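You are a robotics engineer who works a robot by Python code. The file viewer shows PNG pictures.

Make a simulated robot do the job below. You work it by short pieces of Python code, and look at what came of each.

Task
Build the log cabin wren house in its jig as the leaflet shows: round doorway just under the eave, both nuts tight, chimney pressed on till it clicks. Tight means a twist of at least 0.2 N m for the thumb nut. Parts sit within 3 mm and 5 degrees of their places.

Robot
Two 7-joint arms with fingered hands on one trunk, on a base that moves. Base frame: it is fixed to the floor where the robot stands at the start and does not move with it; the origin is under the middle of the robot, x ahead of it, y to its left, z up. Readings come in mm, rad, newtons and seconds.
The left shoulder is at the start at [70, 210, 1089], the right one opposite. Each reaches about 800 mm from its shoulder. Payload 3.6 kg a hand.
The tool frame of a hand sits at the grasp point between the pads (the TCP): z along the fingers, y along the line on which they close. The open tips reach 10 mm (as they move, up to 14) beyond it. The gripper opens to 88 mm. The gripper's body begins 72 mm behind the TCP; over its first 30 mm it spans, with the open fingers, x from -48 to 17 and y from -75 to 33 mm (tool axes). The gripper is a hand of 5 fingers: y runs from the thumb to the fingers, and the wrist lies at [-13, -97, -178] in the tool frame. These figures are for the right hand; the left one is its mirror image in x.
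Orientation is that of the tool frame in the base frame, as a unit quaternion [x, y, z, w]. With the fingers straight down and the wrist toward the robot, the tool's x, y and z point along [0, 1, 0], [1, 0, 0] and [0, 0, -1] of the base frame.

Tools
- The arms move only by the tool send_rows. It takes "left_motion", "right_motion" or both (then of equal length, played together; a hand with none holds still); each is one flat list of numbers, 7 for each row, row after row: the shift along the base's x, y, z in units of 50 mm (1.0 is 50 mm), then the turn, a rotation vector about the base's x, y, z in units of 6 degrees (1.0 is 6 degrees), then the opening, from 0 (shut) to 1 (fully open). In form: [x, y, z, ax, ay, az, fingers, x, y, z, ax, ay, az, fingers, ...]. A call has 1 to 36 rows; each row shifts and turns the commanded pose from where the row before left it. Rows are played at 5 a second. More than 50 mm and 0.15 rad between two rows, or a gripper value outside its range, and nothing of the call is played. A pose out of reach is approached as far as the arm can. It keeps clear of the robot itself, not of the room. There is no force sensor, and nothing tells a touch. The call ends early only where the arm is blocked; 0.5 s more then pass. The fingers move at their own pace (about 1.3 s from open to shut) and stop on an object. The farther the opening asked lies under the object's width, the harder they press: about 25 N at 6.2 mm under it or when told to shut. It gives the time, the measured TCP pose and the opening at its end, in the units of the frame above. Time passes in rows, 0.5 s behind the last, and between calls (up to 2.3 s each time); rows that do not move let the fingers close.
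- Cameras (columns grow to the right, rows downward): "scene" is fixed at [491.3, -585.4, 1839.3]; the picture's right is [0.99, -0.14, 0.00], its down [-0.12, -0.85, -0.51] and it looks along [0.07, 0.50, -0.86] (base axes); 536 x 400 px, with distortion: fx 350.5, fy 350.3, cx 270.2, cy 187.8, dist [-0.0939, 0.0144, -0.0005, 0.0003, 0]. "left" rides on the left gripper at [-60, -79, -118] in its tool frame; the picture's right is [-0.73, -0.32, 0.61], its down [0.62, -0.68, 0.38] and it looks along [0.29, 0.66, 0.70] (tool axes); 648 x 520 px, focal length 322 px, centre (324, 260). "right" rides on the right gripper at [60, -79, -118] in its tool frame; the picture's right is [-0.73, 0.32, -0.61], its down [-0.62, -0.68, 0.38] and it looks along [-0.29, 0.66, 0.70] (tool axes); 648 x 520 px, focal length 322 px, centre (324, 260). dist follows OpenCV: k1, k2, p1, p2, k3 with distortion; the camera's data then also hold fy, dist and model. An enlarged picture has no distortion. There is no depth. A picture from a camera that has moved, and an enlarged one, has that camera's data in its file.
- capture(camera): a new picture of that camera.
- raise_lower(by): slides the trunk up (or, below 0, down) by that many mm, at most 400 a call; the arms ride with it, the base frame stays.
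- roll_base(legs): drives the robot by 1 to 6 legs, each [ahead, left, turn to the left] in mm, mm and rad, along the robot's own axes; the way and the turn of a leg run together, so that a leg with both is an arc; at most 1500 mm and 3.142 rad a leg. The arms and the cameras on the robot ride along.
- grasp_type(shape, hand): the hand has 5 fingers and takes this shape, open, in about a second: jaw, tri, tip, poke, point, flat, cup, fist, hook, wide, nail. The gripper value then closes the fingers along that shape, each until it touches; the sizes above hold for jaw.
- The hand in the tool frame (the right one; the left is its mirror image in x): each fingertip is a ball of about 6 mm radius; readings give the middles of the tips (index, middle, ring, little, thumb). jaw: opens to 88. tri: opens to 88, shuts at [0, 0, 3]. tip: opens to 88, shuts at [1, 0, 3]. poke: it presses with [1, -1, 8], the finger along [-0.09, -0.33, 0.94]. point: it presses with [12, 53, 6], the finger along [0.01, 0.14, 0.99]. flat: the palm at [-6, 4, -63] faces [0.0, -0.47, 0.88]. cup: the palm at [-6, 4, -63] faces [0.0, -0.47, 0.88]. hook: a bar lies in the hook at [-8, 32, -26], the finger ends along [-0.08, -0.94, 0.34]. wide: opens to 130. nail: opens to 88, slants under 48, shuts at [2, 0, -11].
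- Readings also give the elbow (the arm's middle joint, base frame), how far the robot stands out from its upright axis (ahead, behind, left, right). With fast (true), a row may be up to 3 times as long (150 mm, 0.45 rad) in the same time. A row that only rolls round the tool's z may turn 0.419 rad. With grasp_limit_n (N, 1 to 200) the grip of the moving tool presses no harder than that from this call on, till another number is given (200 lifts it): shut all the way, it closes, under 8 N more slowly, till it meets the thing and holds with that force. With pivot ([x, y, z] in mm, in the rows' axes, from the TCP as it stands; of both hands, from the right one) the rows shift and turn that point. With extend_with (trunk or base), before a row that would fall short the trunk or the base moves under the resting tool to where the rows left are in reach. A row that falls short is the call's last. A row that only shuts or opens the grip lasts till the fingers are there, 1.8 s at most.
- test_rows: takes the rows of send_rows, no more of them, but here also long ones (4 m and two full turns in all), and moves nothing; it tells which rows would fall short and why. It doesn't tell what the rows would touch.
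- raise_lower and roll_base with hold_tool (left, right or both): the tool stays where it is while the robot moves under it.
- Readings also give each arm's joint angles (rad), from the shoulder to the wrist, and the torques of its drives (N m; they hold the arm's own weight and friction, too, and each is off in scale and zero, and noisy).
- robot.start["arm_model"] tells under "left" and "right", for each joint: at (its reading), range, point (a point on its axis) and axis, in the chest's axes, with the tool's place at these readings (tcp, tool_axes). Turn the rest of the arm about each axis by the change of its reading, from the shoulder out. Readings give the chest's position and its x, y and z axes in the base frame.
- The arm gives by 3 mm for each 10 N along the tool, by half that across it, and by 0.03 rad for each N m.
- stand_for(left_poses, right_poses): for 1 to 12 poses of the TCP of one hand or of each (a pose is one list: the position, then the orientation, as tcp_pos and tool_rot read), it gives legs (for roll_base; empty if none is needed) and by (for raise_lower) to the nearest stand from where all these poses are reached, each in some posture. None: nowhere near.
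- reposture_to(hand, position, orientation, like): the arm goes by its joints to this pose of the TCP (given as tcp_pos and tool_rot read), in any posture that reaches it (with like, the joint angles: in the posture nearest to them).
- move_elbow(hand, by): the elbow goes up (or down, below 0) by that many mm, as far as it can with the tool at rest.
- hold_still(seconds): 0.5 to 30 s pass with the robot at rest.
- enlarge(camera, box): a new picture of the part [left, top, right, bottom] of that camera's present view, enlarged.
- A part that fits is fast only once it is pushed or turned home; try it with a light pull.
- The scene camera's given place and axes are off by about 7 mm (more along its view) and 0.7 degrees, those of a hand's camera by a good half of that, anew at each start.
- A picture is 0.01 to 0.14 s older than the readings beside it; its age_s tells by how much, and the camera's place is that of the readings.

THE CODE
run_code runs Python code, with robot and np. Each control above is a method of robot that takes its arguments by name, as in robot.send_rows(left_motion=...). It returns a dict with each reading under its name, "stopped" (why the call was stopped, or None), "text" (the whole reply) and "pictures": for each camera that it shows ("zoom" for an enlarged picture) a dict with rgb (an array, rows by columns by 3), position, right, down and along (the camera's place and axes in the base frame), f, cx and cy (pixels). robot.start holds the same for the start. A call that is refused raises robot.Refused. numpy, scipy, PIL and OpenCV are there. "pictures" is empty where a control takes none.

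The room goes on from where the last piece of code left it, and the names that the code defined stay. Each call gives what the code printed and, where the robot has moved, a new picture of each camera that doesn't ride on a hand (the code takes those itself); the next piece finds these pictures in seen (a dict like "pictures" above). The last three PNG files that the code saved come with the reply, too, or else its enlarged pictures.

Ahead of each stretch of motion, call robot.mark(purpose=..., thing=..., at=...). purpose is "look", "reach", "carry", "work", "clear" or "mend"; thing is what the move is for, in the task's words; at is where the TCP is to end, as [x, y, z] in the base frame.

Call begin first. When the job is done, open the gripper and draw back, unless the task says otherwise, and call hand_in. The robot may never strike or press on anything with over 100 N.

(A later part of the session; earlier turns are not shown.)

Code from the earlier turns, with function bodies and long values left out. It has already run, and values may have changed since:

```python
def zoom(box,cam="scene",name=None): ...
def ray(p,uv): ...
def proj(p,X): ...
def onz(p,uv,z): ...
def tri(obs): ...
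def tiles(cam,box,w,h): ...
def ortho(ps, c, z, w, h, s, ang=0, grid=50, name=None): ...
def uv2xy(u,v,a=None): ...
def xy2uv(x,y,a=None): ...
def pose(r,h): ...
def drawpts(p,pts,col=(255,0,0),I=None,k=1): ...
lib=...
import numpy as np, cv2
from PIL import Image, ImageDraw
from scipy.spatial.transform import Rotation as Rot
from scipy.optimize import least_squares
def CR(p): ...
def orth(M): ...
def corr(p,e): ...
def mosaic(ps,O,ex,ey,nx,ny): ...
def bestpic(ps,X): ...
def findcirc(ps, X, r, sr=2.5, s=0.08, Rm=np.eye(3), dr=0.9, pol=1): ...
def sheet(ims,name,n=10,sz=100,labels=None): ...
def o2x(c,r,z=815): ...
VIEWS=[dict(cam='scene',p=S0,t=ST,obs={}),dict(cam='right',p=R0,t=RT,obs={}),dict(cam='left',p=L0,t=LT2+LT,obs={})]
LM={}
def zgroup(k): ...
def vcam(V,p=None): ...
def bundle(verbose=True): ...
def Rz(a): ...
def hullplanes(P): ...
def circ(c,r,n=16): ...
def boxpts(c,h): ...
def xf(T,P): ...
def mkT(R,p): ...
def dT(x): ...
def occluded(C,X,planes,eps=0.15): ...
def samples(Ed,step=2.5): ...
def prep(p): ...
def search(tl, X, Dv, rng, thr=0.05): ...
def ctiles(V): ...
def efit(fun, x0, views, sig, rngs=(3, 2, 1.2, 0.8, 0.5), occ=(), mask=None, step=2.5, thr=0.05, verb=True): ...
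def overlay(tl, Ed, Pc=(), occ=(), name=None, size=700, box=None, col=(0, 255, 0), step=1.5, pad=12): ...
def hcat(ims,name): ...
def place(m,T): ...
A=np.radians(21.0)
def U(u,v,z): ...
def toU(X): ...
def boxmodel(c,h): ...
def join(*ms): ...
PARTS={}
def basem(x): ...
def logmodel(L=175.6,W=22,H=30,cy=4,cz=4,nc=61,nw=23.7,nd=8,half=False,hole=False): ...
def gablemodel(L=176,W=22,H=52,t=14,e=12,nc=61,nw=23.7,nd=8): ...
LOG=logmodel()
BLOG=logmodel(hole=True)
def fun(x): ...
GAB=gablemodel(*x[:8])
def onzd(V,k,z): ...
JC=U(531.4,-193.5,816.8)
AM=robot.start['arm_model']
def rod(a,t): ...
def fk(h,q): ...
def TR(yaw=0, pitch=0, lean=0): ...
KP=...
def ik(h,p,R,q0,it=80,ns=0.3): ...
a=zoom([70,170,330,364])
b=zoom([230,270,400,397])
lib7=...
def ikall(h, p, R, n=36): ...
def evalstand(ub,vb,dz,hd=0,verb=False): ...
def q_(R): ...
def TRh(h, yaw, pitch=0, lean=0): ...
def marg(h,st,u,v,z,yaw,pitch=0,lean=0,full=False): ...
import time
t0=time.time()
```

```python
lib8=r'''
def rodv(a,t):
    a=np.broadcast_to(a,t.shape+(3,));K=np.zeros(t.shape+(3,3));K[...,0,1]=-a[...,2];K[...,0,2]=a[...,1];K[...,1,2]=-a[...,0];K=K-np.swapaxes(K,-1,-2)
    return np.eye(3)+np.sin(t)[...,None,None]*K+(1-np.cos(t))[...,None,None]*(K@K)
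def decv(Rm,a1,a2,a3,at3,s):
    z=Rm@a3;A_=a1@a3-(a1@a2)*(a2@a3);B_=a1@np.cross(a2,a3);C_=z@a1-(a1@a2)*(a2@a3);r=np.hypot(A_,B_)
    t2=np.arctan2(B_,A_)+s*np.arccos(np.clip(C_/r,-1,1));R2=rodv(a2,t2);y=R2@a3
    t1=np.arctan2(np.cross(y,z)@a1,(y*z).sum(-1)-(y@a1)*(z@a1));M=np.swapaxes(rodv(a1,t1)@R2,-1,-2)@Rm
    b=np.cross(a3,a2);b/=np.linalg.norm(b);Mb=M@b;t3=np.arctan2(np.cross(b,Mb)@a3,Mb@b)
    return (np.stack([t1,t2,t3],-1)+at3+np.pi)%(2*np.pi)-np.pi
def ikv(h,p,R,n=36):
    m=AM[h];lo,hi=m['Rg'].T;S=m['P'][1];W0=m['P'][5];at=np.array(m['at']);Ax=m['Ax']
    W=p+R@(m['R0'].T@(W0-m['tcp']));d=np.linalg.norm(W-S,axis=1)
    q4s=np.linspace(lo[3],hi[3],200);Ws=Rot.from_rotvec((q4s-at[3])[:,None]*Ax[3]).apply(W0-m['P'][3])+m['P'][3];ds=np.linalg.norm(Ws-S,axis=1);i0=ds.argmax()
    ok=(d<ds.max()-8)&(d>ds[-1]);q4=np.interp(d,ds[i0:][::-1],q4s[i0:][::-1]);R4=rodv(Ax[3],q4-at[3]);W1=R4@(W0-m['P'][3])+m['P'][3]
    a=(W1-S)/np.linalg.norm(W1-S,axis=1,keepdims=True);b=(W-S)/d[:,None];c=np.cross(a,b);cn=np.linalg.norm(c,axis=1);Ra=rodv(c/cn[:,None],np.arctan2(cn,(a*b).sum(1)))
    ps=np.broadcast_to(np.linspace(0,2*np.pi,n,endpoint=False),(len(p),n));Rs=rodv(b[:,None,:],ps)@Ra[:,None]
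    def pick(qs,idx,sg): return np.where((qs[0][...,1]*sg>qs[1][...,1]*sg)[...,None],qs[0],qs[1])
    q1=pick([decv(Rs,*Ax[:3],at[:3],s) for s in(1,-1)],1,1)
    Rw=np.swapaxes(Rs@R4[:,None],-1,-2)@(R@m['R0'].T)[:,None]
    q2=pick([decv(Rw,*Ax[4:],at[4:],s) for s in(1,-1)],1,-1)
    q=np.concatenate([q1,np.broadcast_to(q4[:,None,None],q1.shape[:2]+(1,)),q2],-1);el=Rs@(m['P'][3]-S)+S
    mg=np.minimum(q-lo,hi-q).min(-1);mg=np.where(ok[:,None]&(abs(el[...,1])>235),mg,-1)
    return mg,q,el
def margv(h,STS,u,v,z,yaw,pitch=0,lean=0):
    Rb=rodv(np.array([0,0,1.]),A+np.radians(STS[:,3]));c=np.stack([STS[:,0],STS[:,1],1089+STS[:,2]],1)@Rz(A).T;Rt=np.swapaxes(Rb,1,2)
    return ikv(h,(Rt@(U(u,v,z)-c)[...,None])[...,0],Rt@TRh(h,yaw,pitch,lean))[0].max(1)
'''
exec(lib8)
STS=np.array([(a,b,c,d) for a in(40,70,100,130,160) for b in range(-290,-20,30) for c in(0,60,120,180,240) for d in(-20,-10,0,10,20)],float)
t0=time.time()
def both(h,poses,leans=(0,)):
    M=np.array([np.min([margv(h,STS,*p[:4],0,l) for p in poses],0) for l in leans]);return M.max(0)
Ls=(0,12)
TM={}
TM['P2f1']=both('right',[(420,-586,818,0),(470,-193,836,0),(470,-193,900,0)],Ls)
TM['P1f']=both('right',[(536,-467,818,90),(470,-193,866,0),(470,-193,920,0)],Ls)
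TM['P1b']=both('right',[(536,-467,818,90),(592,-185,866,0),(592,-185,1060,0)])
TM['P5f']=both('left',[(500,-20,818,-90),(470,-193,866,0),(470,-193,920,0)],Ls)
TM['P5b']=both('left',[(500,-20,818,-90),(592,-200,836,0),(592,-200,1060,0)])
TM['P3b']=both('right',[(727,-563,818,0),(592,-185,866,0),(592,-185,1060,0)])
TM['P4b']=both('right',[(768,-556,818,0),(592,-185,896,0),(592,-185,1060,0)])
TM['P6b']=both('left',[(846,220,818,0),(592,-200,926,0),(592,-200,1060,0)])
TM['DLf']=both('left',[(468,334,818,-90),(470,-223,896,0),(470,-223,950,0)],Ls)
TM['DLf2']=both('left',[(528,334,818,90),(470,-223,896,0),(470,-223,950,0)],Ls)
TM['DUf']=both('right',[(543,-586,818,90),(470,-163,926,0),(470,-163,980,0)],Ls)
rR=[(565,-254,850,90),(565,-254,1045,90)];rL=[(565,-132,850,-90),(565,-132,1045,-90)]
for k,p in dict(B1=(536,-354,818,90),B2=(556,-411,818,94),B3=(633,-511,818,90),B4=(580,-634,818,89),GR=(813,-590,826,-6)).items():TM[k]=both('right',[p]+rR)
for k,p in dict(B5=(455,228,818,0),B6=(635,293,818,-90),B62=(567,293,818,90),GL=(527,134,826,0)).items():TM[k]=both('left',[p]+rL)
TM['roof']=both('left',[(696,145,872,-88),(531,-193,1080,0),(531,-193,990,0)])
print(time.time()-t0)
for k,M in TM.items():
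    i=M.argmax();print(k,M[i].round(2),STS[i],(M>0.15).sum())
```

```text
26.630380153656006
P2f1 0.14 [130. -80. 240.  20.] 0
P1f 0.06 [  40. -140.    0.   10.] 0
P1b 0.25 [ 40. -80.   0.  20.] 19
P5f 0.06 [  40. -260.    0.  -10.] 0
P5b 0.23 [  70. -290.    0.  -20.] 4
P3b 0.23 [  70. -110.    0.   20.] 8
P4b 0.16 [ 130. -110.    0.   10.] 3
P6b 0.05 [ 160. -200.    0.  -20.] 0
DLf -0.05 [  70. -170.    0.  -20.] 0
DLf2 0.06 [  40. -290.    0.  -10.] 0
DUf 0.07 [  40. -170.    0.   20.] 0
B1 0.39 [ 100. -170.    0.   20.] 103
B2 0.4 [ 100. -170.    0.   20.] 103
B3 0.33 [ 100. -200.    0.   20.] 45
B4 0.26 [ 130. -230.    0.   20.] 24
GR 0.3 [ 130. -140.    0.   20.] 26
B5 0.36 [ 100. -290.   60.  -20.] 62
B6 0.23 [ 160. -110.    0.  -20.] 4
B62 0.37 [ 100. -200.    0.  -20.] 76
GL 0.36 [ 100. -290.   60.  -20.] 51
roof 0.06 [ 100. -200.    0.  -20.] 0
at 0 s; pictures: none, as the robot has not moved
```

```python
STS=np.array([(a,b,c,d) for a in(10,50,90,130,160) for b in range(-400,41,40) for c in(-80,0,80,160,240) for d in(-21,0,20)],float)
cache={}
def MG(h,*p):
    k=(h,)+tuple(p)
    if k not in cache: cache[k]=margv(h,STS,*p)
    return cache[k]
def pick(h,u,v,z,yaw,l=0,p=0): return np.minimum(MG(h,u,v,z,yaw,p,l),MG(h,u,v,z+70,yaw,p,l))
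def front(h,n,l=10,dv=0): return np.minimum(MG(h,470,-193+dv,836+30*n,0,0,l),MG(h,470,-193+dv,896+30*n,0,0,l))
def back(h,n): s=8 if h=='right' else -8; return np.minimum(MG(h,592,-193+s,836+30*n,0,0,0),MG(h,592,-193+s,1060,0,0,0))
def rodp(h,n,v=None):
    y=90 if h=='right' else -90;v=v or(-254 if h=='right' else -132);return np.minimum(MG(h,565,v,850+30*n,y,0,0),MG(h,565,v,1045,y,0,0))
R_,L_='right','left'
seq=[('P2',pick(R_,420,-586,818,0,10)),('f0',front(R_,0)),('P3',pick(R_,727,-563,818,0)),('b0',back(R_,0)),
('B1',pick(R_,536,-354,818,90)),('rR',rodp(R_,0)),('B5',pick(L_,455,228,818,0)),('rL',rodp(L_,0)),
('P5',pick(L_,500,-20,818,-90,10)),('f1',front(L_,1)),('P1',pick(R_,536,-467,818,90)),('b1',back(R_,1)),
('B2',pick(R_,556,-411,818,94)),('rR',rodp(R_,1)),('B6',np.maximum(pick(L_,635,293,818,-90),pick(L_,567,293,818,90))),('rL',rodp(L_,1)),
('P6',pick(L_,846,220,818,0)),('b2',back(L_,2)),('DL',np.maximum(pick(L_,468,334,818,-90,10),pick(L_,528,334,818,90,10))),('f2',front(L_,2,10,-30)),
('B3',pick(R_,633,-511,818,90)),('rL',rodp(R_,2,-132)),('B4',pick(R_,580,-634,818,89)),('rR',rodp(R_,2)),
('P4',pick(R_,768,-556,818,0)),('b3',back(R_,3)),('DU',pick(R_,543,-586,818,90,10)),('f3',front(R_,3,10,30)),
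('GR',pick(R_,813,-590,826,-6)),('rR',rodp(R_,3)),('GL',pick(L_,527,134,826,0)),('rL',rodp(L_,3)),
('roof',pick(L_,696,145,872,-88)),('roofp',np.minimum(MG(L_,531,-193,1080,0,0,0),MG(L_,531,-193,990,0,0,0)))]
def dp(seq,thr):
    d=STS[:,None,:]-STS[None];mv=np.hypot(d[...,0],d[...,1])+abs(d[...,3])*5
    C=(mv>0)*(1+mv/400)+(d[...,2]!=0)*(0.6+abs(d[...,2])/500)
    cost=np.zeros(len(STS));bp=[]
    for n,M in seq:
        t=cost[:,None]+C;b=t.argmin(0);cost=t.min(0)+np.where(M>thr,0,50)-0.3*np.minimum(M,0.4);bp.append(b)
    i=cost.argmin();path=[i]
    for b in bp[:0:-1]:i=b[i];path.append(i)
    path=path[::-1];last=None
    for (n,M),i in zip(seq,path):
        if i!=last:print('\n',STS[i],end=' ')
        print('%s %.2f'%(n,M[i]),end='; ');last=i
    print()
dp(seq,0.08);dp(seq,0.17)
for n,M in seq: print(n,M.max().round(2),STS[M.argmax()],end=' | ')
```

```text
[  10. -200.  -80.   20.] P2 0.18; f0 0.09; P3 0.39; 
 [  10. -160.  -80.   20.] b0 0.09; B1 0.33; rR 0.15; 
 [  10. -160.  -80.  -21.] B5 0.26; rL 0.18; P5 0.29; f1 0.14; 
 [  90. -160.    0.   20.] P1 0.36; b1 0.12; B2 0.37; rR 0.37; 
 [ 130. -160.    0.  -21.] B6 0.38; rL 0.28; P6 0.14; 
 [  10. -200.    0.  -21.] b2 0.10; DL 0.40; f2 0.11; 
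 [ 130. -200.    0.   20.] B3 0.29; rL 0.14; B4 0.11; 
 [  90. -200.    0.   20.] rR 0.42; P4 0.34; b3 0.09; DU 0.10; 
 [  50. -200.  -80.   20.] f3 0.09; GR 0.10; rR 0.22; GL 0.10; 
 [ 130. -120.  -80.  -21.] rL 0.32; roof 0.09; 
 [  50. -240.  -80.  -21.] roofp 0.09; 

 [10.  0.  0.  0.] P2 0.61; f0 0.19; 
 [  90. -120.    0.   20.] P3 0.75; b0 0.18; B1 0.46; rR 0.28; 
 [ 160. -320.    0.    0.] B5 0.39; rL 0.22; P5 0.35; 
 [  10. -360.    0.    0.] f1 0.20; 
 [  90. -120.    0.   20.] P1 0.24; b1 0.18; B2 0.34; rR 0.28; 
 [ 130. -120.    0.  -21.] B6 0.25; rL 0.30; P6 0.18; 
 [  10. -360.    0.  -21.] b2 0.33; DL 0.64; 
 [  10. -360.    0.    0.] f2 0.17; 
 [ 160. -200.    0.   20.] B3 0.32; rL 0.18; 
 [ 130. -240.    0.   20.] B4 0.18; rR 0.29; P4 0.53; 
 [  90. -120.    0.   20.] b3 0.17; 
 [ 130. -240.    0.   20.] DU 0.19; 
 [ 10. -40.   0.   0.] f3 0.22; 
 [ 130. -240.    0.   20.] GR 0.35; rR 0.30; GL 0.20; 
 [ 130. -120.    0.  -21.] rL 0.31; roof 0.24; 
 [  10. -240.    0.  -21.] roofp 0.20; 
P2 0.78 [ 10. -80.  80.   0.] | f0 0.23 [10. 40.  0.  0.] | P3 0.85 [ 130. -120.   80.   20.] | b0 0.37 [10. 40.  0. 20.] | B1 0.52 [  90. -120.   80.   20.] | rR 0.39 [130. -40.  80.  20.] | B5 0.81 [  50. -320.   80.    0.] | rL 0.38 [  90. -320.   80.  -21.] | P5 0.47 [  90. -240.   80.  -21.] | f1 0.22 [  10. -320.  -80.    0.] | P1 0.51 [  90. -200.   80.   20.] | b1 0.38 [10. 40. 80. 20.] | B2 0.5 [ 130. -160.   80.   20.] | rR 0.44 [130.   0. 160.  20.] | B6 0.67 [ 130. -400.   80.  -21.] | rL 0.41 [ 130. -400.  160.  -21.] | P6 0.62 [ 160. -160.  -80.  -21.] | b2 0.44 [  10. -400.   80.  -21.] | DL 0.72 [  50. -360.   80.  -21.] | f2 0.23 [  10. -360.  -80.    0.] | B3 0.48 [ 160. -320.    0.   20.] | rL 0.45 [90.  0. 80. 20.] | B4 0.53 [ 130. -400.   80.   20.] |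 rR 0.44 [  90. -120.   80.   20.] | P4 0.76 [160. -40.   0.  20.] | b3 0.47 [10. 40. 80. 20.] | DU 0.5 [ 130. -360.   80.   20.] | f3 0.27 [ 10. -40. -80.   0.] | GR 0.64 [ 160. -160.    0.   20.] | rR 0.49 [160.  40. 240.  20.] | GL 0.77 [  50. -360.    0.    0.] | rL 0.48 [  90. -320.  160.  -21.] | roof 0.4 [160. -40.   0. -21.] | roofp 0.29 [  50. -400.    0.    0.] |
at 0 s; pictures: none, as the robot has not moved
```

```python
def emul(st,p,R):
    ub,vb,dz,hd=st;Rb=Rz(A+np.radians(hd));return Rb.T@(p-U(ub,vb,dz)),Rb.T@R
def rows_to(p0,R0,wps,g=1.0):
    rows=[]
    for p,R in wps:
        rv=Rot.from_matrix(R@R0.T).as_rotvec();n=int(max(np.linalg.norm(p-p0)/45,np.linalg.norm(rv)/0.14))+1
        rows+=[list((p-p0)/50/n)+list(np.degrees(rv)/6/n)+[g]]*n;p0,R0=p,R
    return rows
st=(110,-170,100,0)
p0,R0_=pose(robot.start,'right')
def tst(h,st,poses):
    p0,R0_=pose(robot.start,h);rows=[]
    for u,v,z,y,l in poses:
        p,R=emul(st,U(u,v,z),TRh(h,y,0,l));rows+=list((p-p0)/50)+list(np.degrees(Rot.from_matrix(R@R0_.T).as_rotvec())/6)+[1];p0,R0_=p,R
    return robot.test_rows(**{h+'_motion':[float(x) for x in rows]})
r=tst('right',st,[(420,-586,900,0,10),(420,-586,818,0,10),(420,-586,900,0,10),(470,-193,900,0,10),(470,-193,836,0,10)]);print(r)
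r=tst('right',st,[(727,-563,900,0,0),(727,-563,818,0,0),(600,-500,1060,0,0),(592,-185,1060,0,0),(592,-185,836,0,0)]);print(r)
r=tst('right',st,[(536,-354,900,90,0),(536,-354,818,90,0),(536,-354,1045,90,0),(565,-254,1045,90,0),(565,-254,850,90,0)]);print(r)
```

```text
{'stopped': None, 'text': 'right hand would fall short: row 4, 5 (row 4: joint 4 at its end (1 is at the shoulder); short by 290.0 mm and 0.0 rad; another posture of the arm reaches the last pose; with extend_with the robot looks for a place from which the rows are in reach)\nright fingertips at the last pose, as now bent (base frame): [[408.0, -17.0, 735.0], [409.0, -31.0, 732.0], [409.0, -45.0, 732.0], [407.0, -61.0, 746.0], [309.0, -22.0, 735.0]]', 'right hand would fall short': 'row 4, 5 (row 4: joint 4 at its end (1 is at the shoulder); short by 290.0 mm and 0.0 rad; another posture of the arm reaches the last pose; with extend_with the robot looks for a place from which the rows are in reach)', 'right fingertips at the last pose, as now bent (base frame)': [[408.0, -17.0, 735.0], [409.0, -31.0, 732.0], [409.0, -45.0, 732.0], [407.0, -61.0, 746.0], [309.0, -22.0, 735.0]], 'pictures': {}}
{'stopped': None, 'text': 'right hand would fall short: row 2, 3, 4, 5 (row 2: joint 1 at its end (1 is at the shoulder); short by 61.0 mm and 0.0 rad; another posture of the arm reaches the last pose; with extend_with the robot looks for a place from which the rows are in reach)\nright fingertips at the last pose, as now bent (base frame): [[530.0, -9.0, 734.0], [531.0, -23.0, 733.0], [531.0, -37.0, 736.0], [529.0, -51.0, 752.0], [431.0, -14.0, 735.0]]', 'right hand would fall short': 'row 2, 3, 4, 5 (row 2: joint 1 at its end (1 is at the shoulder); short by 61.0 mm and 0.0 rad; another posture of the arm reaches the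 last pose; with extend_with the robot looks for a place from which the rows are in reach)', 'right fingertips at the last pose, as now bent (base frame)': [[530.0, -9.0, 734.0], [531.0, -23.0, 733.0], [531.0, -37.0, 736.0], [529.0, -51.0, 752.0], [431.0, -14.0, 735.0]], 'pictures': {}}
{'stopped': None, 'text': 'right hand would fall short: row 2, 5 (row 2: joint 1, 5 at its end (1 is at the shoulder); short by 41.0 mm and 0.0 rad; another posture of the arm reaches the last pose; with extend_with the robot looks for a place from which the rows are in reach)\nright fingertips at the last pose, as now bent (base frame): [[449.0, -34.0, 748.0], [463.0, -33.0, 747.0], [477.0, -33.0, 750.0], [490.0, -36.0, 766.0], [454.0, -133.0, 749.0]]', 'right hand would fall short': 'row 2, 5 (row 2: joint 1, 5 at its end (1 is at the shoulder); short by 41.0 mm and 0.0 rad; another posture of the arm reaches the last pose; with extend_with the robot looks for a place from which the rows are in reach)', 'right fingertips at the last pose, as now bent (base frame)': [[449.0, -34.0, 748.0], [463.0, -33.0, 747.0], [477.0, -33.0, 750.0], [490.0, -36.0, 766.0], [454.0, -133.0, 749.0]], 'pictures': {}}
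at 0 s; pictures: scene
```

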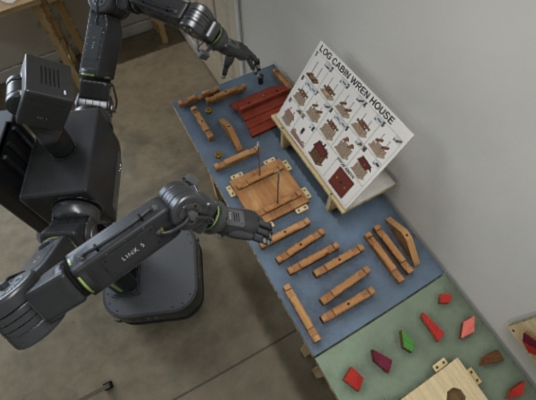

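```python
lib8=lib8.replace("q1=pick([decv(Rs,*Ax[:3],at[:3],s) for s in(1,-1)],1,1)","q1=pick([decv(Rs,*Ax[:3],at[:3],s) for s in(1,-1)],1,-1)").replace("(abs(el[...,1])>235)","(selfc(S,el,W)>0)&(q[...,1]<1.4)")
lib8+=r'''
def selfc(S,el,W):
    def bd(P): return np.linalg.norm(np.maximum(abs(P-[0,0,-130])-[135,135,260],0),axis=-1)
    Wb=W[:,None,:]
    return np.minimum(np.minimum(bd(el)-65,bd((S+el)/2)-50),np.minimum(bd((el+Wb)/2)-55,bd(Wb+0*el)-70))
'''
exec(lib8)
STS=np.array([(a,b,c,d) for a in(10,50,90,130,160) for b in range(-320,-39,40) for c in(0,60,120,180,240) for d in(-21,-10,0,10,20)],float);cache={}
def mkseq():
  return [('P2',pick(R_,420,-586,818,0,10)),('f0',front(R_,0)),('P3',pick(R_,727,-563,818,0)),('b0',back(R_,0)),
('B1',pick(R_,536,-354,818,90)),('rR',rodp(R_,0)),('B5',pick(L_,455,228,818,0)),('rL',rodp(L_,0)),
('P5',pick(L_,500,-20,818,-90,10)),('f1',front(L_,1)),('P1',pick(R_,536,-467,818,90)),('b1',back(R_,1)),
('B2',pick(R_,556,-411,818,94)),('rR',rodp(R_,1)),('B6',np.maximum(pick(L_,635,293,818,-90),pick(L_,567,293,818,90))),('rL',rodp(L_,1)),
('P6',pick(L_,846,220,818,0)),('b2',back(L_,2)),('DL',np.maximum(pick(L_,468,334,818,-90,10),pick(L_,528,334,818,90,10))),('f2',front(L_,2,10,-30)),
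('B3',pick(R_,633,-511,818,90)),('rL',rodp(R_,2,-132)),('B4',pick(R_,580,-634,818,89)),('rR',rodp(R_,2)),
('P4',pick(R_,768,-556,818,0)),('b3',back(R_,3)),('DU',pick(R_,543,-586,818,90,10)),('f3',front(R_,3,10,30)),
('GR',pick(R_,813,-590,826,-6)),('rR',rodp(R_,3)),('GL',pick(L_,527,134,826,0)),('rL',rodp(L_,3)),
('roof',pick(L_,696,145,872,-88)),('roofp',np.minimum(MG(L_,531,-193,1080,0,0,0),MG(L_,531,-193,990,0,0,0)))]
seq=mkseq()
dp(seq,0.1);dp(seq,0.18)
for n,M in seq: print(n,M.max().round(2),STS[M.argmax()],end=' | ')
```

```text
[  90. -160.  120.  -10.] P2 0.44; f0 0.25; P3 0.59; b0 0.40; B1 0.56; rR 0.49; B5 0.22; rL 0.59; P5 0.56; f1 0.12; P1 0.44; b1 0.39; B2 0.40; rR 0.49; 
 [ 130. -160.  120.  -10.] B6 0.13; rL 0.43; P6 0.50; b2 0.24; DL 0.27; 
 [  90. -200.  120.    0.] f2 0.22; B3 0.29; rL 0.64; B4 0.14; rR 0.57; P4 0.71; b3 0.30; DU 0.17; f3 0.22; 
 [ 130. -200.  120.    0.] GR 0.61; rR 0.57; GL 0.23; rL 0.56; roof 0.13; roofp 0.25; 

 [  50. -160.  120.    0.] P2 0.40; f0 0.26; P3 0.51; b0 0.35; B1 0.58; rR 0.44; B5 0.37; rL 0.51; P5 0.53; f1 0.24; P1 0.40; b1 0.35; B2 0.44; rR 0.44; 
 [ 160. -120.  120.    0.] B6 0.20; rL 0.51; P6 0.67; 
 [  90. -240.  120.   10.] b2 0.39; DL 0.25; f2 0.25; B3 0.39; rL 0.64; B4 0.24; rR 0.61; P4 0.72; b3 0.28; DU 0.25; f3 0.19; GR 0.65; rR 0.61; GL 0.54; rL 0.46; 
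 [ 130. -160.  120.    0.] roof 0.23; roofp 0.27; 
P2 1.04 [  10. -120.  240.  -10.] | f0 0.63 [ 10. -40. 240. -21.] | P3 1.08 [ 130. -200.  240.   20.] | b0 0.51 [ 50. -40.  60. -21.] | B1 0.86 [  50. -280.  240.   20.] | rR 0.73 [  50. -320.  240.   20.] | B5 1.11 [  10. -280.  240.    0.] | rL 0.71 [  50. -120.  240.  -10.] | P5 0.8 [ 50. -40. 240. -21.] | f1 0.55 [  10. -320.  240.   20.] | P1 0.81 [  90. -320.  240.   10.] | b1 0.51 [ 50. -40.  60. -21.] | B2 0.81 [  90. -320.  240.   20.] | rR 0.73 [  50. -320.  240.   20.] | B6 0.73 [  90. -320.    0.  -21.] | rL 0.71 [  50. -120.  240.  -10.] | P6 0.92 [ 160. -120.  180.  -21.] | b2 0.5 [  50. -320.  180.   20.] | DL 0.74 [  10. -320.   60.  -10.] | f2 0.53 [  10. -320.  240.   20.] | B3 0.7 [ 160. -320.  240.   20.] | rL 0.72 [  50. -200.  240.   20.] | B4 0.56 [ 160. -320.  180.    0.] | rR 0.73 [  50. -320.  240.   20.] | P4 1.07 [ 160. -200.  240.   20.] | b3 0.5 [ 10. -40. 180. -21.] | DU 0.58 [ 160. -320.  240.   20.] | f3 0.56 [ 10. -40. 240. -21.] | GR 0.92 [ 160. -200.  180.   20.] | rR 0.73 [  50. -320.  240.   20.] | GL 1.08 [  10. -320.  240.  -10.] | rL 0.71 [  50. -120.  240.  -10.] | roof 0.62 [160. -40. 240. -21.] | roofp 0.49 [  10. -320.  120.   20.] |
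at 0 s; pictures: none, as the robot has not moved
```

```python
lib9=r'''
ST_=dict(robot.start)
def upd(r):
    ST_.update({k:v for k,v in r.items() if k not in('pictures',)})
    if r.get('stopped'): print('STOPPED:',r['stopped'])
    return r
def hp(h): return pose(ST_,h)
def angs(R):
    # yaw,pitch,lean(deg, about tool y) in table frame
    M=Rz(-A)@R@np.array([[0,1,0],[1,0,0],[0,0,-1.]]).T
    return Rot.from_matrix(M).as_euler('ZYX',degrees=True)
def show(*hs):
    for h in hs or('left','right'):
        p,R=hp(h);print(h,toU(p).round(1),angs(R).round(2),'gap',ST_[h+'_finger_gap'],'q',np.round(ST_[h+'_joint angles'],2))
    b=ST_['robot x, y, heading'];print('t',ST_['time_s'],'base',xy2uv(b[0],b[1],A).round(1),round(np.degrees(b[2]-A),2),'chest z',ST_['chest position'][2])
def leg_to(ub,vb,hd):
    x,y,th=ST_['robot x, y, heading'];d=Rz(-th)[:2,:2]@(uv2xy(ub,vb,A)-[x,y]);t=A+np.radians(hd)-th
    if abs(t)>1e-3: d=np.linalg.solve(np.array([[np.sin(t),-(1-np.cos(t))],[1-np.cos(t),np.sin(t)]])/t,d)
    return [float(d[0]),float(d[1]),float(t)]
def chest():
    return np.array(ST_['chest position'],float),orth(np.array(ST_['chest axes'],float).T)
def bestq(h,p,R):
    c,Rc=chest();mg,q,el=ikv(h,(Rc.T@(p-c))[None],(Rc.T@R)[None],72);i=mg[0].argmax();return mg[0,i],q[0,i],el[0,i]
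def fl(x): return [float(t) for t in np.ravel(x)]
'''
exec(lib9)
robot.mark(purpose="reach",thing="plain log",at=fl(U(420,-586,950)))
r=upd(robot.roll_base(legs=[leg_to(70,-160,0)]));show()
r=upd(robot.raise_lower(by=130));show()
r=upd(robot.grasp_type(shape='tri',hand='right'));print(r['text'])
```

```text
left [ 586.    67.6 1135.9] [-0.06  0.16  0.03] gap 87.7 q [-0.37  2.39  0.7   1.81  1.9  -1.05  0.8 ]
right [ 546.3 -431.3 1135.5] [0.1  0.06 0.09] gap 87.4 q [-0.13  2.31  0.48  1.93  1.95 -1.02  0.7 ]
t 2.2 base [  70.9 -160.4] -0.26 chest z 1089.6
left [ 585.6   67.3 1265.1] [-0.06  0.16  0.03] gap 87.7 q [-0.36  2.39  0.7   1.81  1.9  -1.05  0.8 ]
right [ 548.3 -431.5 1263.7] [0.1  0.06 0.09] gap 87.4 q [-0.13  2.31  0.48  1.93  1.95 -1.02  0.71]
t 4.5 base [  70.9 -160.4] -0.26 chest z 1218.8
time_s: 5.4
left_tcp_pos: [522.4, 272.7, 1265.5]
left_tool_rot: [0.567, 0.824, -0.001, -0.001]
left_finger_gap: 87.7
left_shape: jaw
left_fingertips: [[-4.7, 49.3, 2.1], [9.1, 50.1, 2.7], [22.7, 49.8, -0.1], [36.2, 47.2, -16.4], [-0.3, -50.2, 1.4]]
left_joint angles: [-0.365, 2.393, 0.698, 1.812, 1.897, -1.051, 0.796]
left_joint torques: [7.63, 5.26, 4.92, -4.77, -0.16, 0.34, 0.21]
left_elbow: [143.0, 316.2, 1434.2]
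right_tcp_pos: [665.4, -206.2, 1264.4]
right_tool_rot: [0.566, 0.825, 0.0, -0.001]
right_finger_gap: 86.3
right_shape: tri
right_fingertips: [[7.2, 49.1, 2.3], [-7.5, 49.6, 2.6], [-21.3, -6.2, -41.3], [-30.9, -8.0, -47.2], [-0.3, -49.7, 1.6]]
right_joint angles: [-0.134, 2.309, 0.487, 1.929, 1.951, -1.025, 0.705]
right_joint torques: [7.14, 6.04, 4.28, -3.92, -0.23, 0.46, 0.03]
right_elbow: [392.1, -481.1, 1427.7]
trunk travel left (down, up): [-755.0, 185.0]
robot x, y, heading: [123.7, -124.3, 0.362]
stands out: [581.0, 267.0, 484.0, 507.0]
chest position: [124.2, -124.0, 1218.8]
chest axes: [[0.9334, 0.3589, -0.002], [-0.3589, 0.9334, 0.0001], [0.0019, 0.0006, 1.0]]
at 5 s; pictures: scene
```

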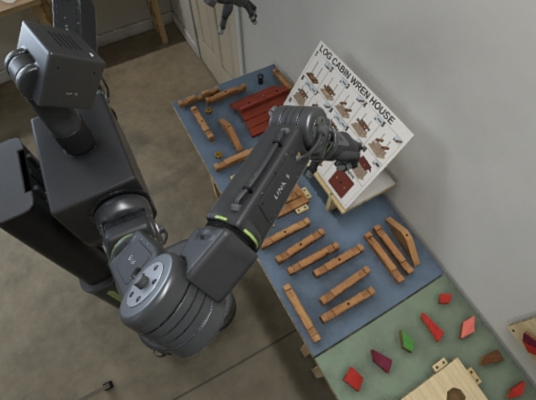

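```python
lib10=r'''
VN=np.array([.7,.7,.7,.0018,.0018,.0018])
def snap(cam,pts=None,zf=4,extra=(),pad=10):
    r=robot.capture(camera=cam);p=r['pictures'][cam];V=dict(cam=cam,p=p,t=[p],obs={})
    if cam!='scene':V['tool']=hp(cam);V['tips']=np.array(ST_[cam+'_fingertips'])
    W,H=(536,400) if cam=='scene' else (648,520);q=vcam(V)
    def cover(P,zf):
        P=np.array(P,float).reshape(-1,3);P=P[(P-q['position'])@q['along']>20]
        if not len(P):return
        uv=proj(q,P);uv=uv[(uv[:,0]>0)&(uv[:,0]<W)&(uv[:,1]>0)&(uv[:,1]<H)];w,h=W/zf,H/zf
        done=np.zeros(len(uv),bool)
        for t in V['t'][1:]:
            if t['f']>0.9*zf*p['f']:
                a=(uv-[p['cx'],p['cy']])/p['f']*t['f']+[t['cx'],t['cy']];m=pad*t['f']/p['f']*.7
                if cam!='scene':done|=(a[:,0]>m)&(a[:,0]<W-m)&(a[:,1]>m)&(a[:,1]<H-m)
        while not done.all():
            rem=uv[~done];i=rem[:,0].argmin();x0=rem[i,0]-pad;col=rem[rem[:,0]<=x0+w-pad];y0=col[:,1].min()-pad
            ins=col[col[:,1]<=y0+h-pad];c=(ins.min(0)+ins.max(0))/2
            x0=int(np.clip(c[0]-w/2,0,W-w));y0=int(np.clip(c[1]-h/2,0,H-h))
            V['t'].append(zoom([x0,y0,x0+int(w),y0+int(h)],cam))
            done|=(uv[:,0]>=ins[:,0].min())&(uv[:,0]<=ins[:,0].max())&(uv[:,1]>=ins[:,1].min())&(uv[:,1]<=ins[:,1].max())
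    for P,z in extra:cover(P,z)
    if pts is not None:cover(pts,zf)
    return V
def lmr(k): return 3.9 if k[0]=='s' else 4.6 if k.startswith('roof') else 4.0
GONE=set()
def lmkeys(): return [k for k in LM if k not in GONE and not k.startswith('tip')]
def findlm(V,sr=4,name=None):
    tl=ctiles(V);z=[t for t in tl[1:]];ims=[];lab=[]
    for k in lmkeys():
        X=LM[k]
        ps=z if (z and bestpic(z,X) is not None) else []
        if not ps:continue
        p=bestpic(ps,X);uv=proj(p,X);H,W=p['rgb'].shape[:2];ppm=p['f']/np.linalg.norm(X-p['position'])
        if min(uv[0],uv[1],W-uv[0],H-uv[1])<6*ppm:continue
        f=findcirc(ps,X,lmr(k),sr=sr,s=0.1)
        ok=f['q']>0.5 and f['res']<0.11 and abs(f['r']-lmr(k))<0.35
        if ok:V['obs'][k]=f['dc']
        ims.append(f['img']);lab.append("%s%s %.2f %.2f"%('' if ok else 'X ',k,f['q'],f['res']))
    if name and ims:sheet(ims,name,14,90,lab)
    return len(V['obs'])
def locate(V,verb=True):
    ks=list(V['obs'])
    if not ks: print('no landmarks');return
    X=np.array([LM[k] for k in ks]);dc=np.array([V['obs'][k] for k in ks])
    def f(x):
        V['n']=x*VN;q=vcam(V);d=(X-q['position'])@CR(q);e=(d[:,:2]/d[:,2:]-dc[:,:2]/dc[:,2:])*d[:,2:]/0.1
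        return np.r_[x,(e/np.sqrt(1+np.linalg.norm(e,axis=1,keepdims=True)/3)).ravel()]
    s=least_squares(f,np.zeros(6));r=f(s.x)
    if verb:print(V['cam'],len(ks),'lm, n',V['n'][:3].round(2),(V['n'][3:]*1e3).round(1),'res',np.abs(r[6:]).max().round(1))
'''
exec(lib10)
t0=time.time()
for c,n in(('right','a.png'),('left','b.png')):
    V=snap(c,[LM[k] for k in lmkeys()],5);print(len(V['t']),findlm(V,sr=6,name=n));VIEWS.append(V)
hcat([VIEWS[-2]['p']['rgb'],VIEWS[-1]['p']['rgb']],'c.png')
print(time.time()-t0)
```

```text
5 7
5 3
14.06824254989624
at 5 s; pictures: a.png, b.png, c.png
```

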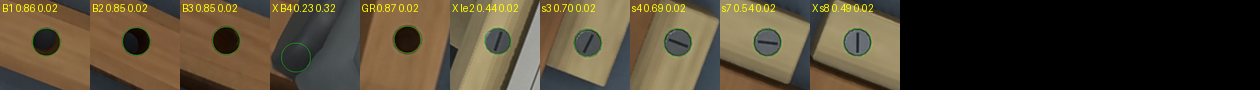

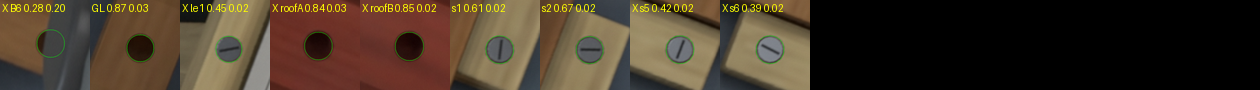

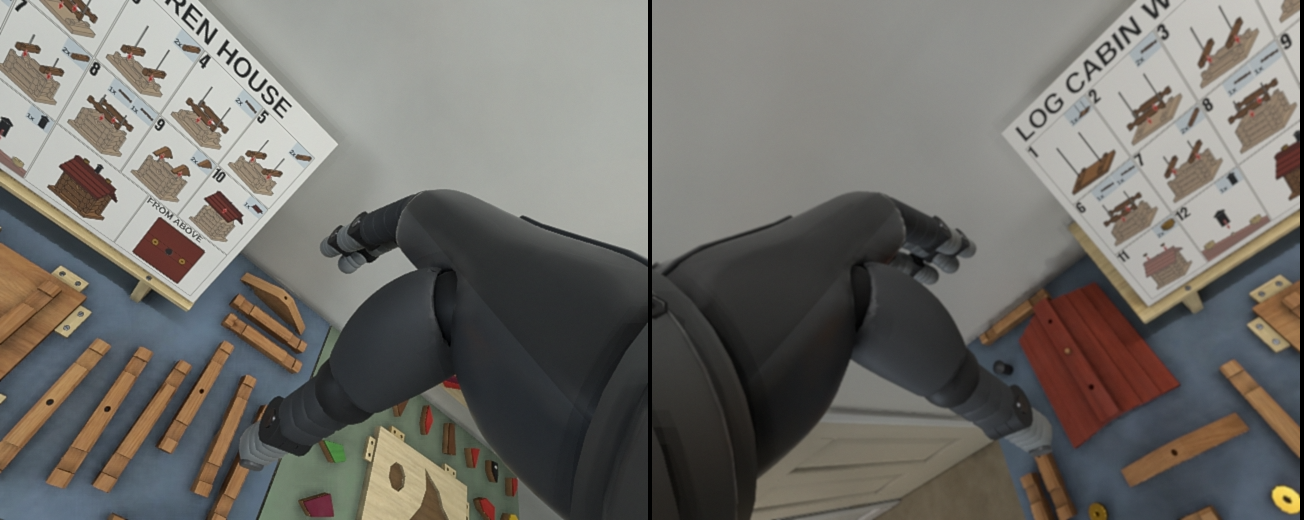

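```python
lib10=lib10.replace("f['q']>0.5 and f['res']<0.11 and abs(f['r']-lmr(k))<0.35","f['q']>0.3 and f['res']<(0.11 if V['cam']=='scene' else 0.07) and abs(f['r']-lmr(k))<0.35").replace("4.6 if k.startswith('roof')","4.15 if k.startswith('roof')")
exec(lib10)
for V in VIEWS[-2:]:print(findlm(V,sr=6))
bundle()
bx=[U(u,v,z) for u in(590,700,860) for v in(30,140,240,330) for z in(800,880)]
VL=snap('left',bx+[U(445,25,810),U(497,225,810)],5);VL['n']=VIEWS[-1]['n'];cl=ctiles(VL)
hcat([overlay(cl,LOG[0],box=bx,size=1000,col=None)],'a.png')
```

```text
9
8
scene [-1.85 -2.21  3.04] [0.23 0.05 0.29] sd [2.4  2.23 3.51] [0.09 0.1  0.14]
left [-0.62  1.29  0.62] [-0.1  -0.39  0.  ] sd [1.67 1.58 2.16] [0.14 0.13 0.12]
right [ 1.61 -0.6   4.16] [-0.31  0.12  0.  ] sd [1.71 1.61 2.13] [0.13 0.1  0.13]
scene 24 rms 0.07 max 0.27 s3 [0. 0. 0.] [0. 0. 0.]
right 13 rms 0.03 max 0.08 le2 [ 0.69  0.23 -0.16] [-1.1  0.1  0.7]
left 9 rms 0.03 max 0.07 le1 [0.01 0.24 0.8 ] [-0.1 -1.5 -0.3]
right 9 rms 0.03 max 0.08 s3 [-0.55 -0.28  0.28] [ 0.2  0.2 -0.7]
left 8 rms 0.02 max 0.03 GL [-0.07 -0.13 -0.78] [-0.1  0.4  0.3]
sd landmark s3 [1.92 1.68 3.21]
at 5 s; pictures: a.png
```

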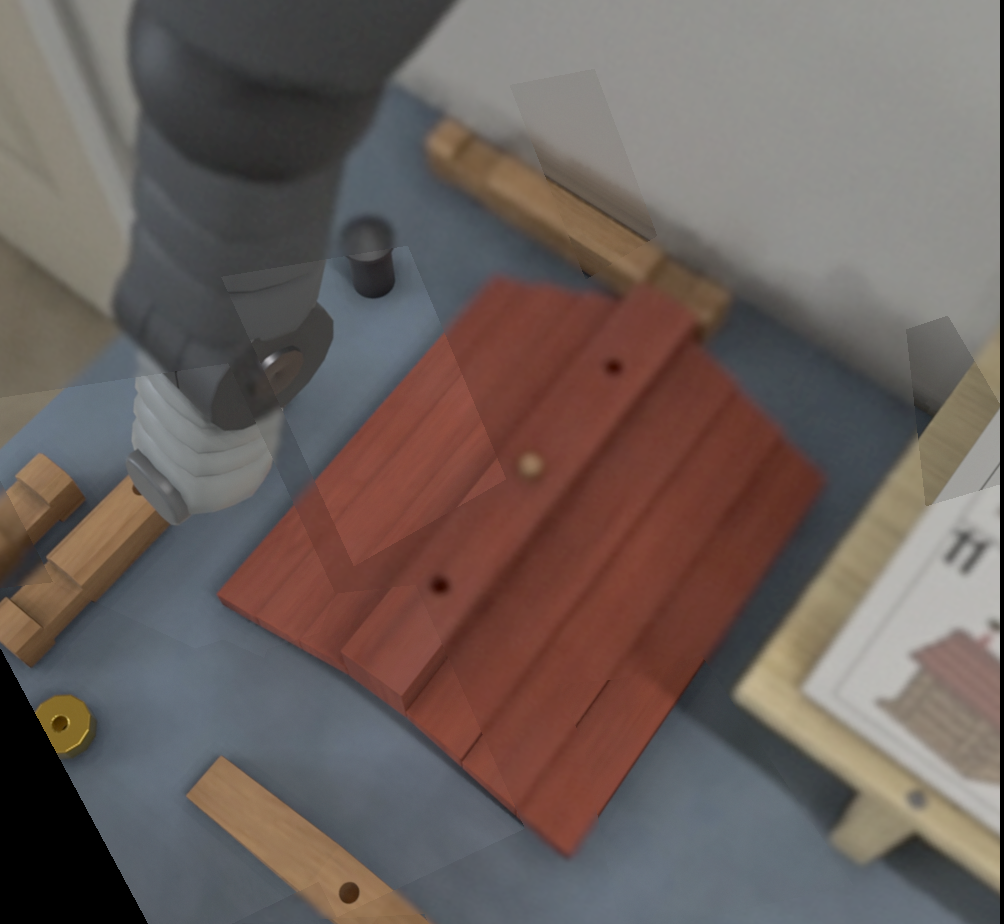

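```python
lib=lib.replace("        w[((g-p['position'])@p['along'])<=0]=-1\n","        w[((g-p['position'])@p['along'])<=0]=-1\n        w=np.where(w>0,np.minimum(w,4)*p['f']+w,-1)\n")
lib=lib.replace("if w>bw:b,bw=p,w","w=min(w,60)*p['f']+w\n        if w>bw:b,bw=p,w")
exec(lib)
lib11=r'''
def roofmodel(L=200,w=15,hb=17,ew=97,ez=-64,et=10):
    # x along ridge; origin top middle of the ridge beam
    Ed=[];pr=[(-ew,ez-et),(-ew,ez),(-w,-hb),(-w,0),(w,0),(w,-hb),(ew,ez),(ew,ez-et)]
    for y,z in pr:Ed.append([(-L/2,y,z),(L/2,y,z)])
    for s in(-1,1):
        for i in(0,2,3,4,6):Ed.append([(s*L/2,*pr[i]),(s*L/2,*pr[i+1])])
        Ed+=circ((s*61,0,0),4.15)
    Pc=[[(s*L/2,y,z) for s in(-1,1) for y in(-w,w) for z in(0,-hb-8)]]
    for t in(-1,1):Pc.append([(s*L/2,t*y,z) for s in(-1,1) for y,z in[(w,-hb),(ew,ez),(ew,ez-et),(w,-hb-et)]])
    return np.array(Ed,float),Pc
def yawof(T): return np.arctan2(T[1,0],T[0,0])
def fitflat(m,T,views,rngs=(2,1.2,.8,.5),sz=0.5,**kw):
    x,info=efit(lambda x:place(m,mkT(Rz(x[3])@T[:3,:3],T[:3,3]+x[:3])),np.zeros(4),views,[4,4,sz,.05],rngs=rngs,**kw)
    return mkT(Rz(x[3])@T[:3,:3],T[:3,3]+x[:3])
def MODEL(k): return BLOG if k[0]=='B' else GAB if k[0]=='G' else ROOF if k=='roof' else LOG
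def pT(T): return toU(T[:3,3]).round(2),(Rot.from_matrix(Rz(-A)@T[:3,:3]).as_euler('ZYX',degrees=True)).round(2)
SILL=logmodel(half=True)
BASE=join(boxmodel([0,0,-8],[100,100,8]),place(SILL,mkT(np.eye(3),[0,61,15])),place(SILL,mkT(np.eye(3),[0,-61,15])))
def rebundle(verbose=True):
    global TJ
    ks=[k for k in LM if k[0]=='s' or k[0]=='B'];a=np.array([LM[k] for k in ks]);bundle(verbose);b=np.array([LM[k] for k in ks])
    a0,b0=a.mean(0),b.mean(0);da,db=a-a0,b-b0;th=np.arctan2((da[:,0]*db[:,1]-da[:,1]*db[:,0]).sum(),(da[:,:2]*db[:,:2]).sum())
    D=mkT(Rz(th),b0-Rz(th)@a0)
    for k in PARTS:PARTS[k]=D@PARTS[k]
    TJ=D@TJ;print('shift',toU(b0-a0).round(2),np.degrees(th).round(3),'scale',(np.linalg.norm(db)/np.linalg.norm(da)).round(4))
'''
exec(lib11)
CT=[ctiles(V) for V in VIEWS];cl=ctiles(VL)
zt=np.mean([LM['B%d'%i][2] for i in range(1,5)])+0.3;print(zt)
TJ=fitflat(BASE,mkT(Rz(A),JC),CT[:3],sz=3);print(pT(TJ))
for k in PARTS:
    T=PARTS[k].copy();T[2,3]=zt if k[0]!='G' else LM[k][2]
    if k=='P6':T[:3,3]=U(846,230,zt)
    vs=[CT[0],CT[1]] if toU(T[:3,3])[1]<-200 else [CT[0]] if k in('DL','B5','B6') else [CT[0],cl]
    PARTS[k]=fitflat(MODEL(k),T,vs,verb=False,rngs=(4,3,2,1.2,.8,.5) if k=='P6' else (2,1.2,.8,.5));print(k,pT(PARTS[k]))
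d=LM['roofA']-LM['roofB'];print(np.linalg.norm(d));Tr=mkT(Rz(np.arctan2(d[1],d[0])),(LM['roofA']+LM['roofB'])/2)
x,info=efit(lambda x:place(roofmodel(*x),Tr),[200,15,17,97,-66,10],[CT[0],cl],[8,2,4,5,5,3],rngs=(5,4,3,2,1));print(x.round(1),pT(Tr))
ROOF=roofmodel(*x);PARTS['roof']=Tr
m=join(place(ROOF,Tr),place(LOG,PARTS['P6']))
hcat([overlay(cl,*m,size=800),overlay(CT[0],*m,size=800)],'a.png')
```

```text
828.0636097561747
[(0, 803, 0.18), (1, 416, 0.09), (2, 406, 0.13)]
(array([ 532.44, -193.25,  815.27]), array([-0.1,  0. ,  0. ]))
P1 (array([ 536.28, -467.57,  828.18]), array([-0.38,  0.  ,  0.  ]))
DU (array([ 573.26, -584.33,  828.19]), array([3.96, 0.  , 0.  ]))
P2 (array([ 420.47, -587.24,  827.65]), array([89.48,  0.  ,  0.  ]))
P3 (array([ 727.52, -571.42,  828.21]), array([89.86,  0.  ,  0.  ]))
P4 (array([ 768.57, -564.53,  828.18]), array([89.92,  0.  ,  0.  ]))
P5 (array([500.97, -18.71, 827.54]), array([0.21, 0.  , 0.  ]))
P6 (array([845.04, 229.38, 828.42]), array([89.93,  0.  ,  0.  ]))
DL (array([499.58, 334.74, 828.23]), array([-0.01,  0.  ,  0.  ]))
B1 (array([ 502.33, -353.83,  828.23]), array([-0.14,  0.  ,  0.  ]))
B2 (array([ 523.14, -413.79,  828.25]), array([4.39, 0.  , 0.  ]))
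B3 (array([ 599.96, -511.9 ,  828.27]), array([0.02, 0.  , 0.  ]))
B4 (array([ 547.3 , -634.39,  828.09]), array([-1.15,  0.  ,  0.  ]))
B5 (array([456.43, 195.14, 828.27]), array([90.65,  0.  ,  0.  ]))
B6 (array([603.11, 294.2 , 828.23]), array([-0.19,  0.  ,  0.  ]))
GR (array([ 818.84, -555.89,  850.54]), array([83.35,  0.  ,  0.  ]))
GL (array([528.37, 101.05, 850.78]), array([90.18,  0.  ,  0.  ]))
122.04477755702055
[(0, 350, 0.12), (1, 384, 0.12)]
[209.6  15.1  22.2  96.  -68.2  13.3] (array([697.44, 145.69, 880.61]), array([1.88, 0.  , 0.  ]))
at 5 s; pictures: a.png
```

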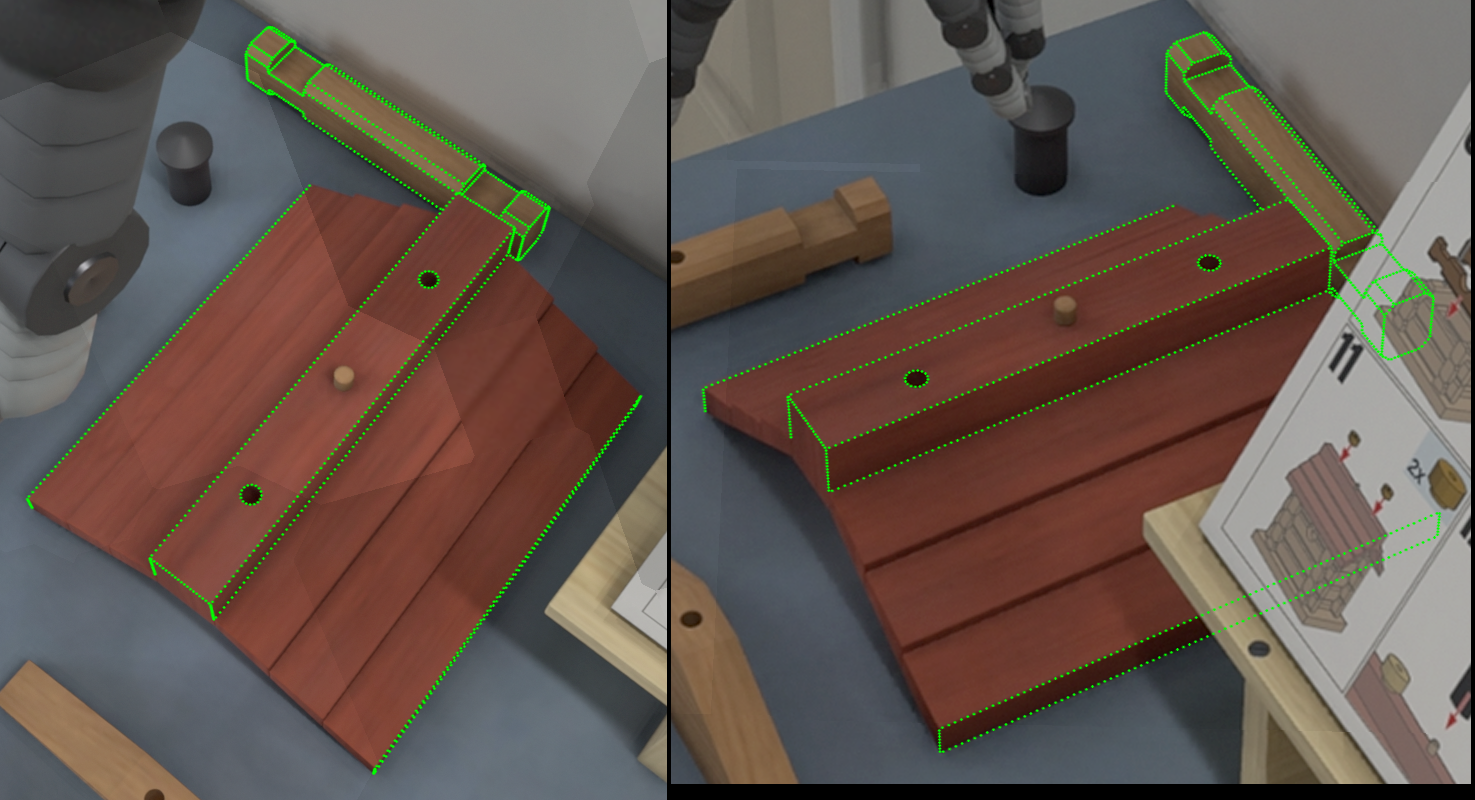

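```python
for l in(0,5,10):
    print(l,[bestq('right',U(*p),TRh('right',0,0,l))[0].round(2) for p in[(420,-587,818),(420,-587,900),(471,-193,836),(471,-193,890)]])
tgt=U(420.5,-587,925);Rt=TRh('right',-0.5,0,5)
mg,q,el=bestq('right',tgt,Rt);print(mg,q.round(2),el.round())
robot.mark(purpose="reach",thing="plain log",at=fl(tgt))
r=upd(robot.reposture_to(hand='right',position=fl(tgt),orientation=q_(Rt),like=fl(q)));show()
```

```text
0 [np.float64(0.5), np.float64(0.32), np.float64(0.16), np.float64(0.18)]
5 [np.float64(0.51), np.float64(0.37), np.float64(0.18), np.float64(0.2)]
10 [np.float64(0.52), np.float64(0.39), np.float64(0.23), np.float64(0.24)]
0.3288891527879447 [-0.81  0.92  0.73  2.18  1.09 -1.01  0.18] [ -40. -467. -132.]
left [ 587.1   67.3 1266.3] [-0.06  0.16  0.03] gap 87.7 q [-0.37  2.4   0.7   1.81  1.9  -1.05  0.79]
right [ 421.  -587.5  923.4] [-0.53  0.19  4.89] gap 86.3 q [-0.8   0.92  0.73  2.19  1.09 -1.03  0.17]
t 8.1 base [  70.9 -160.4] -0.26 chest z 1217.6
at 8 s; pictures: scene
```

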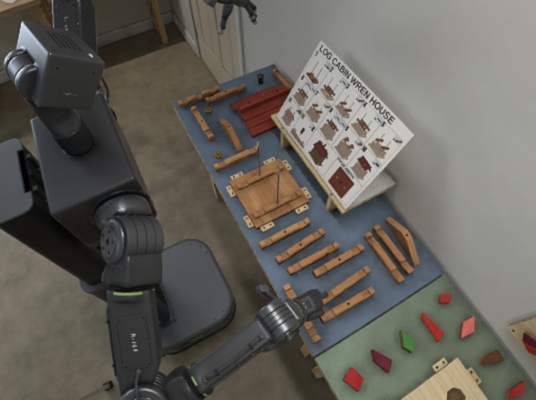

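```python
P,Rm=hp('right');tips=P+np.array(ST_['right_fingertips'])@Rm.T
V=snap('right',[LM[k] for k in lmkeys()],4,extra=[(tips[[0,1,4]],4)]);print(len(V['t']),findlm(V,sr=6,name='a.png'));VIEWS.append(V)
# scene: screws that were hidden before
LM['s15']=LM['s16']+U(0,24,0)
VS=snap('scene',[LM[k] for k in('s13','s14','s15','s16')]+list(tips),6);findlm(VS)
for k in('s13','s14','s15','s16'):
    if k in VS['obs']:VIEWS[0]['obs'][k]=VS['obs'][k]
rebundle()
def ballE(C,c,r=6,n=20):
    a=(c-C)/np.linalg.norm(c-C);e1=np.cross(a,[0,0,1.]);e1/=np.linalg.norm(e1);e2=np.cross(a,e1);t=np.linspace(0,2*np.pi,n+1);P=c+r*(np.cos(t)[:,None]*e1+np.sin(t)[:,None]*e2)
    return np.stack([P[:-1],P[1:]],1)
ims=[]
for W_ in(V,VS):
    tl=ctiles(W_);ims.append(overlay(tl,np.concatenate([ballE(tl[0]['position'],t) for t in tips[[0,1,4]]]),size=700,pad=25))
hcat(ims,'b.png');Image.fromarray(V['p']['rgb']).save('c.png')
```

```text
6 3
scene [-1.15 -2.25  4.43] [0.2  0.04 0.33] sd [2.22 2.   2.82] [0.07 0.09 0.12]
left [0.36 0.21 0.88] [-0.08 -0.35  0.01] sd [1.62 1.51 1.99] [0.14 0.12 0.12]
right [ 1.38 -1.03  5.15] [-0.38  0.13 -0.  ] sd [1.64 1.55 1.96] [0.11 0.09 0.12]
scene 28 rms 0.07 max 0.24 s3 [0. 0. 0.] [0. 0. 0.]
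right 13 rms 0.03 max 0.06 le2 [ 1.18  0.31 -0.57] [-0.7  0.7  0.7]
left 9 rms 0.03 max 0.07 le1 [-0.1   0.07  0.84] [ 0.1 -1.6 -0.3]
right 9 rms 0.03 max 0.06 s3 [-0.23 -0.08 -0.06] [-0.2  0.3 -1.2]
left 8 rms 0.02 max 0.04 le1 [ 0.13 -0.05 -0.82] [-0.3  0.7  0.4]
right 3 rms 0.05 max 0.08 B3 [-0.83 -0.32  0.79] [-0.1 -0.6  0.5]
sd landmark s3 [1.57 1.44 2.36]
shift [-0.1  -1.23  0.81] -0.031 scale 0.9976
at 8 s; pictures: a.png, b.png, c.png
```

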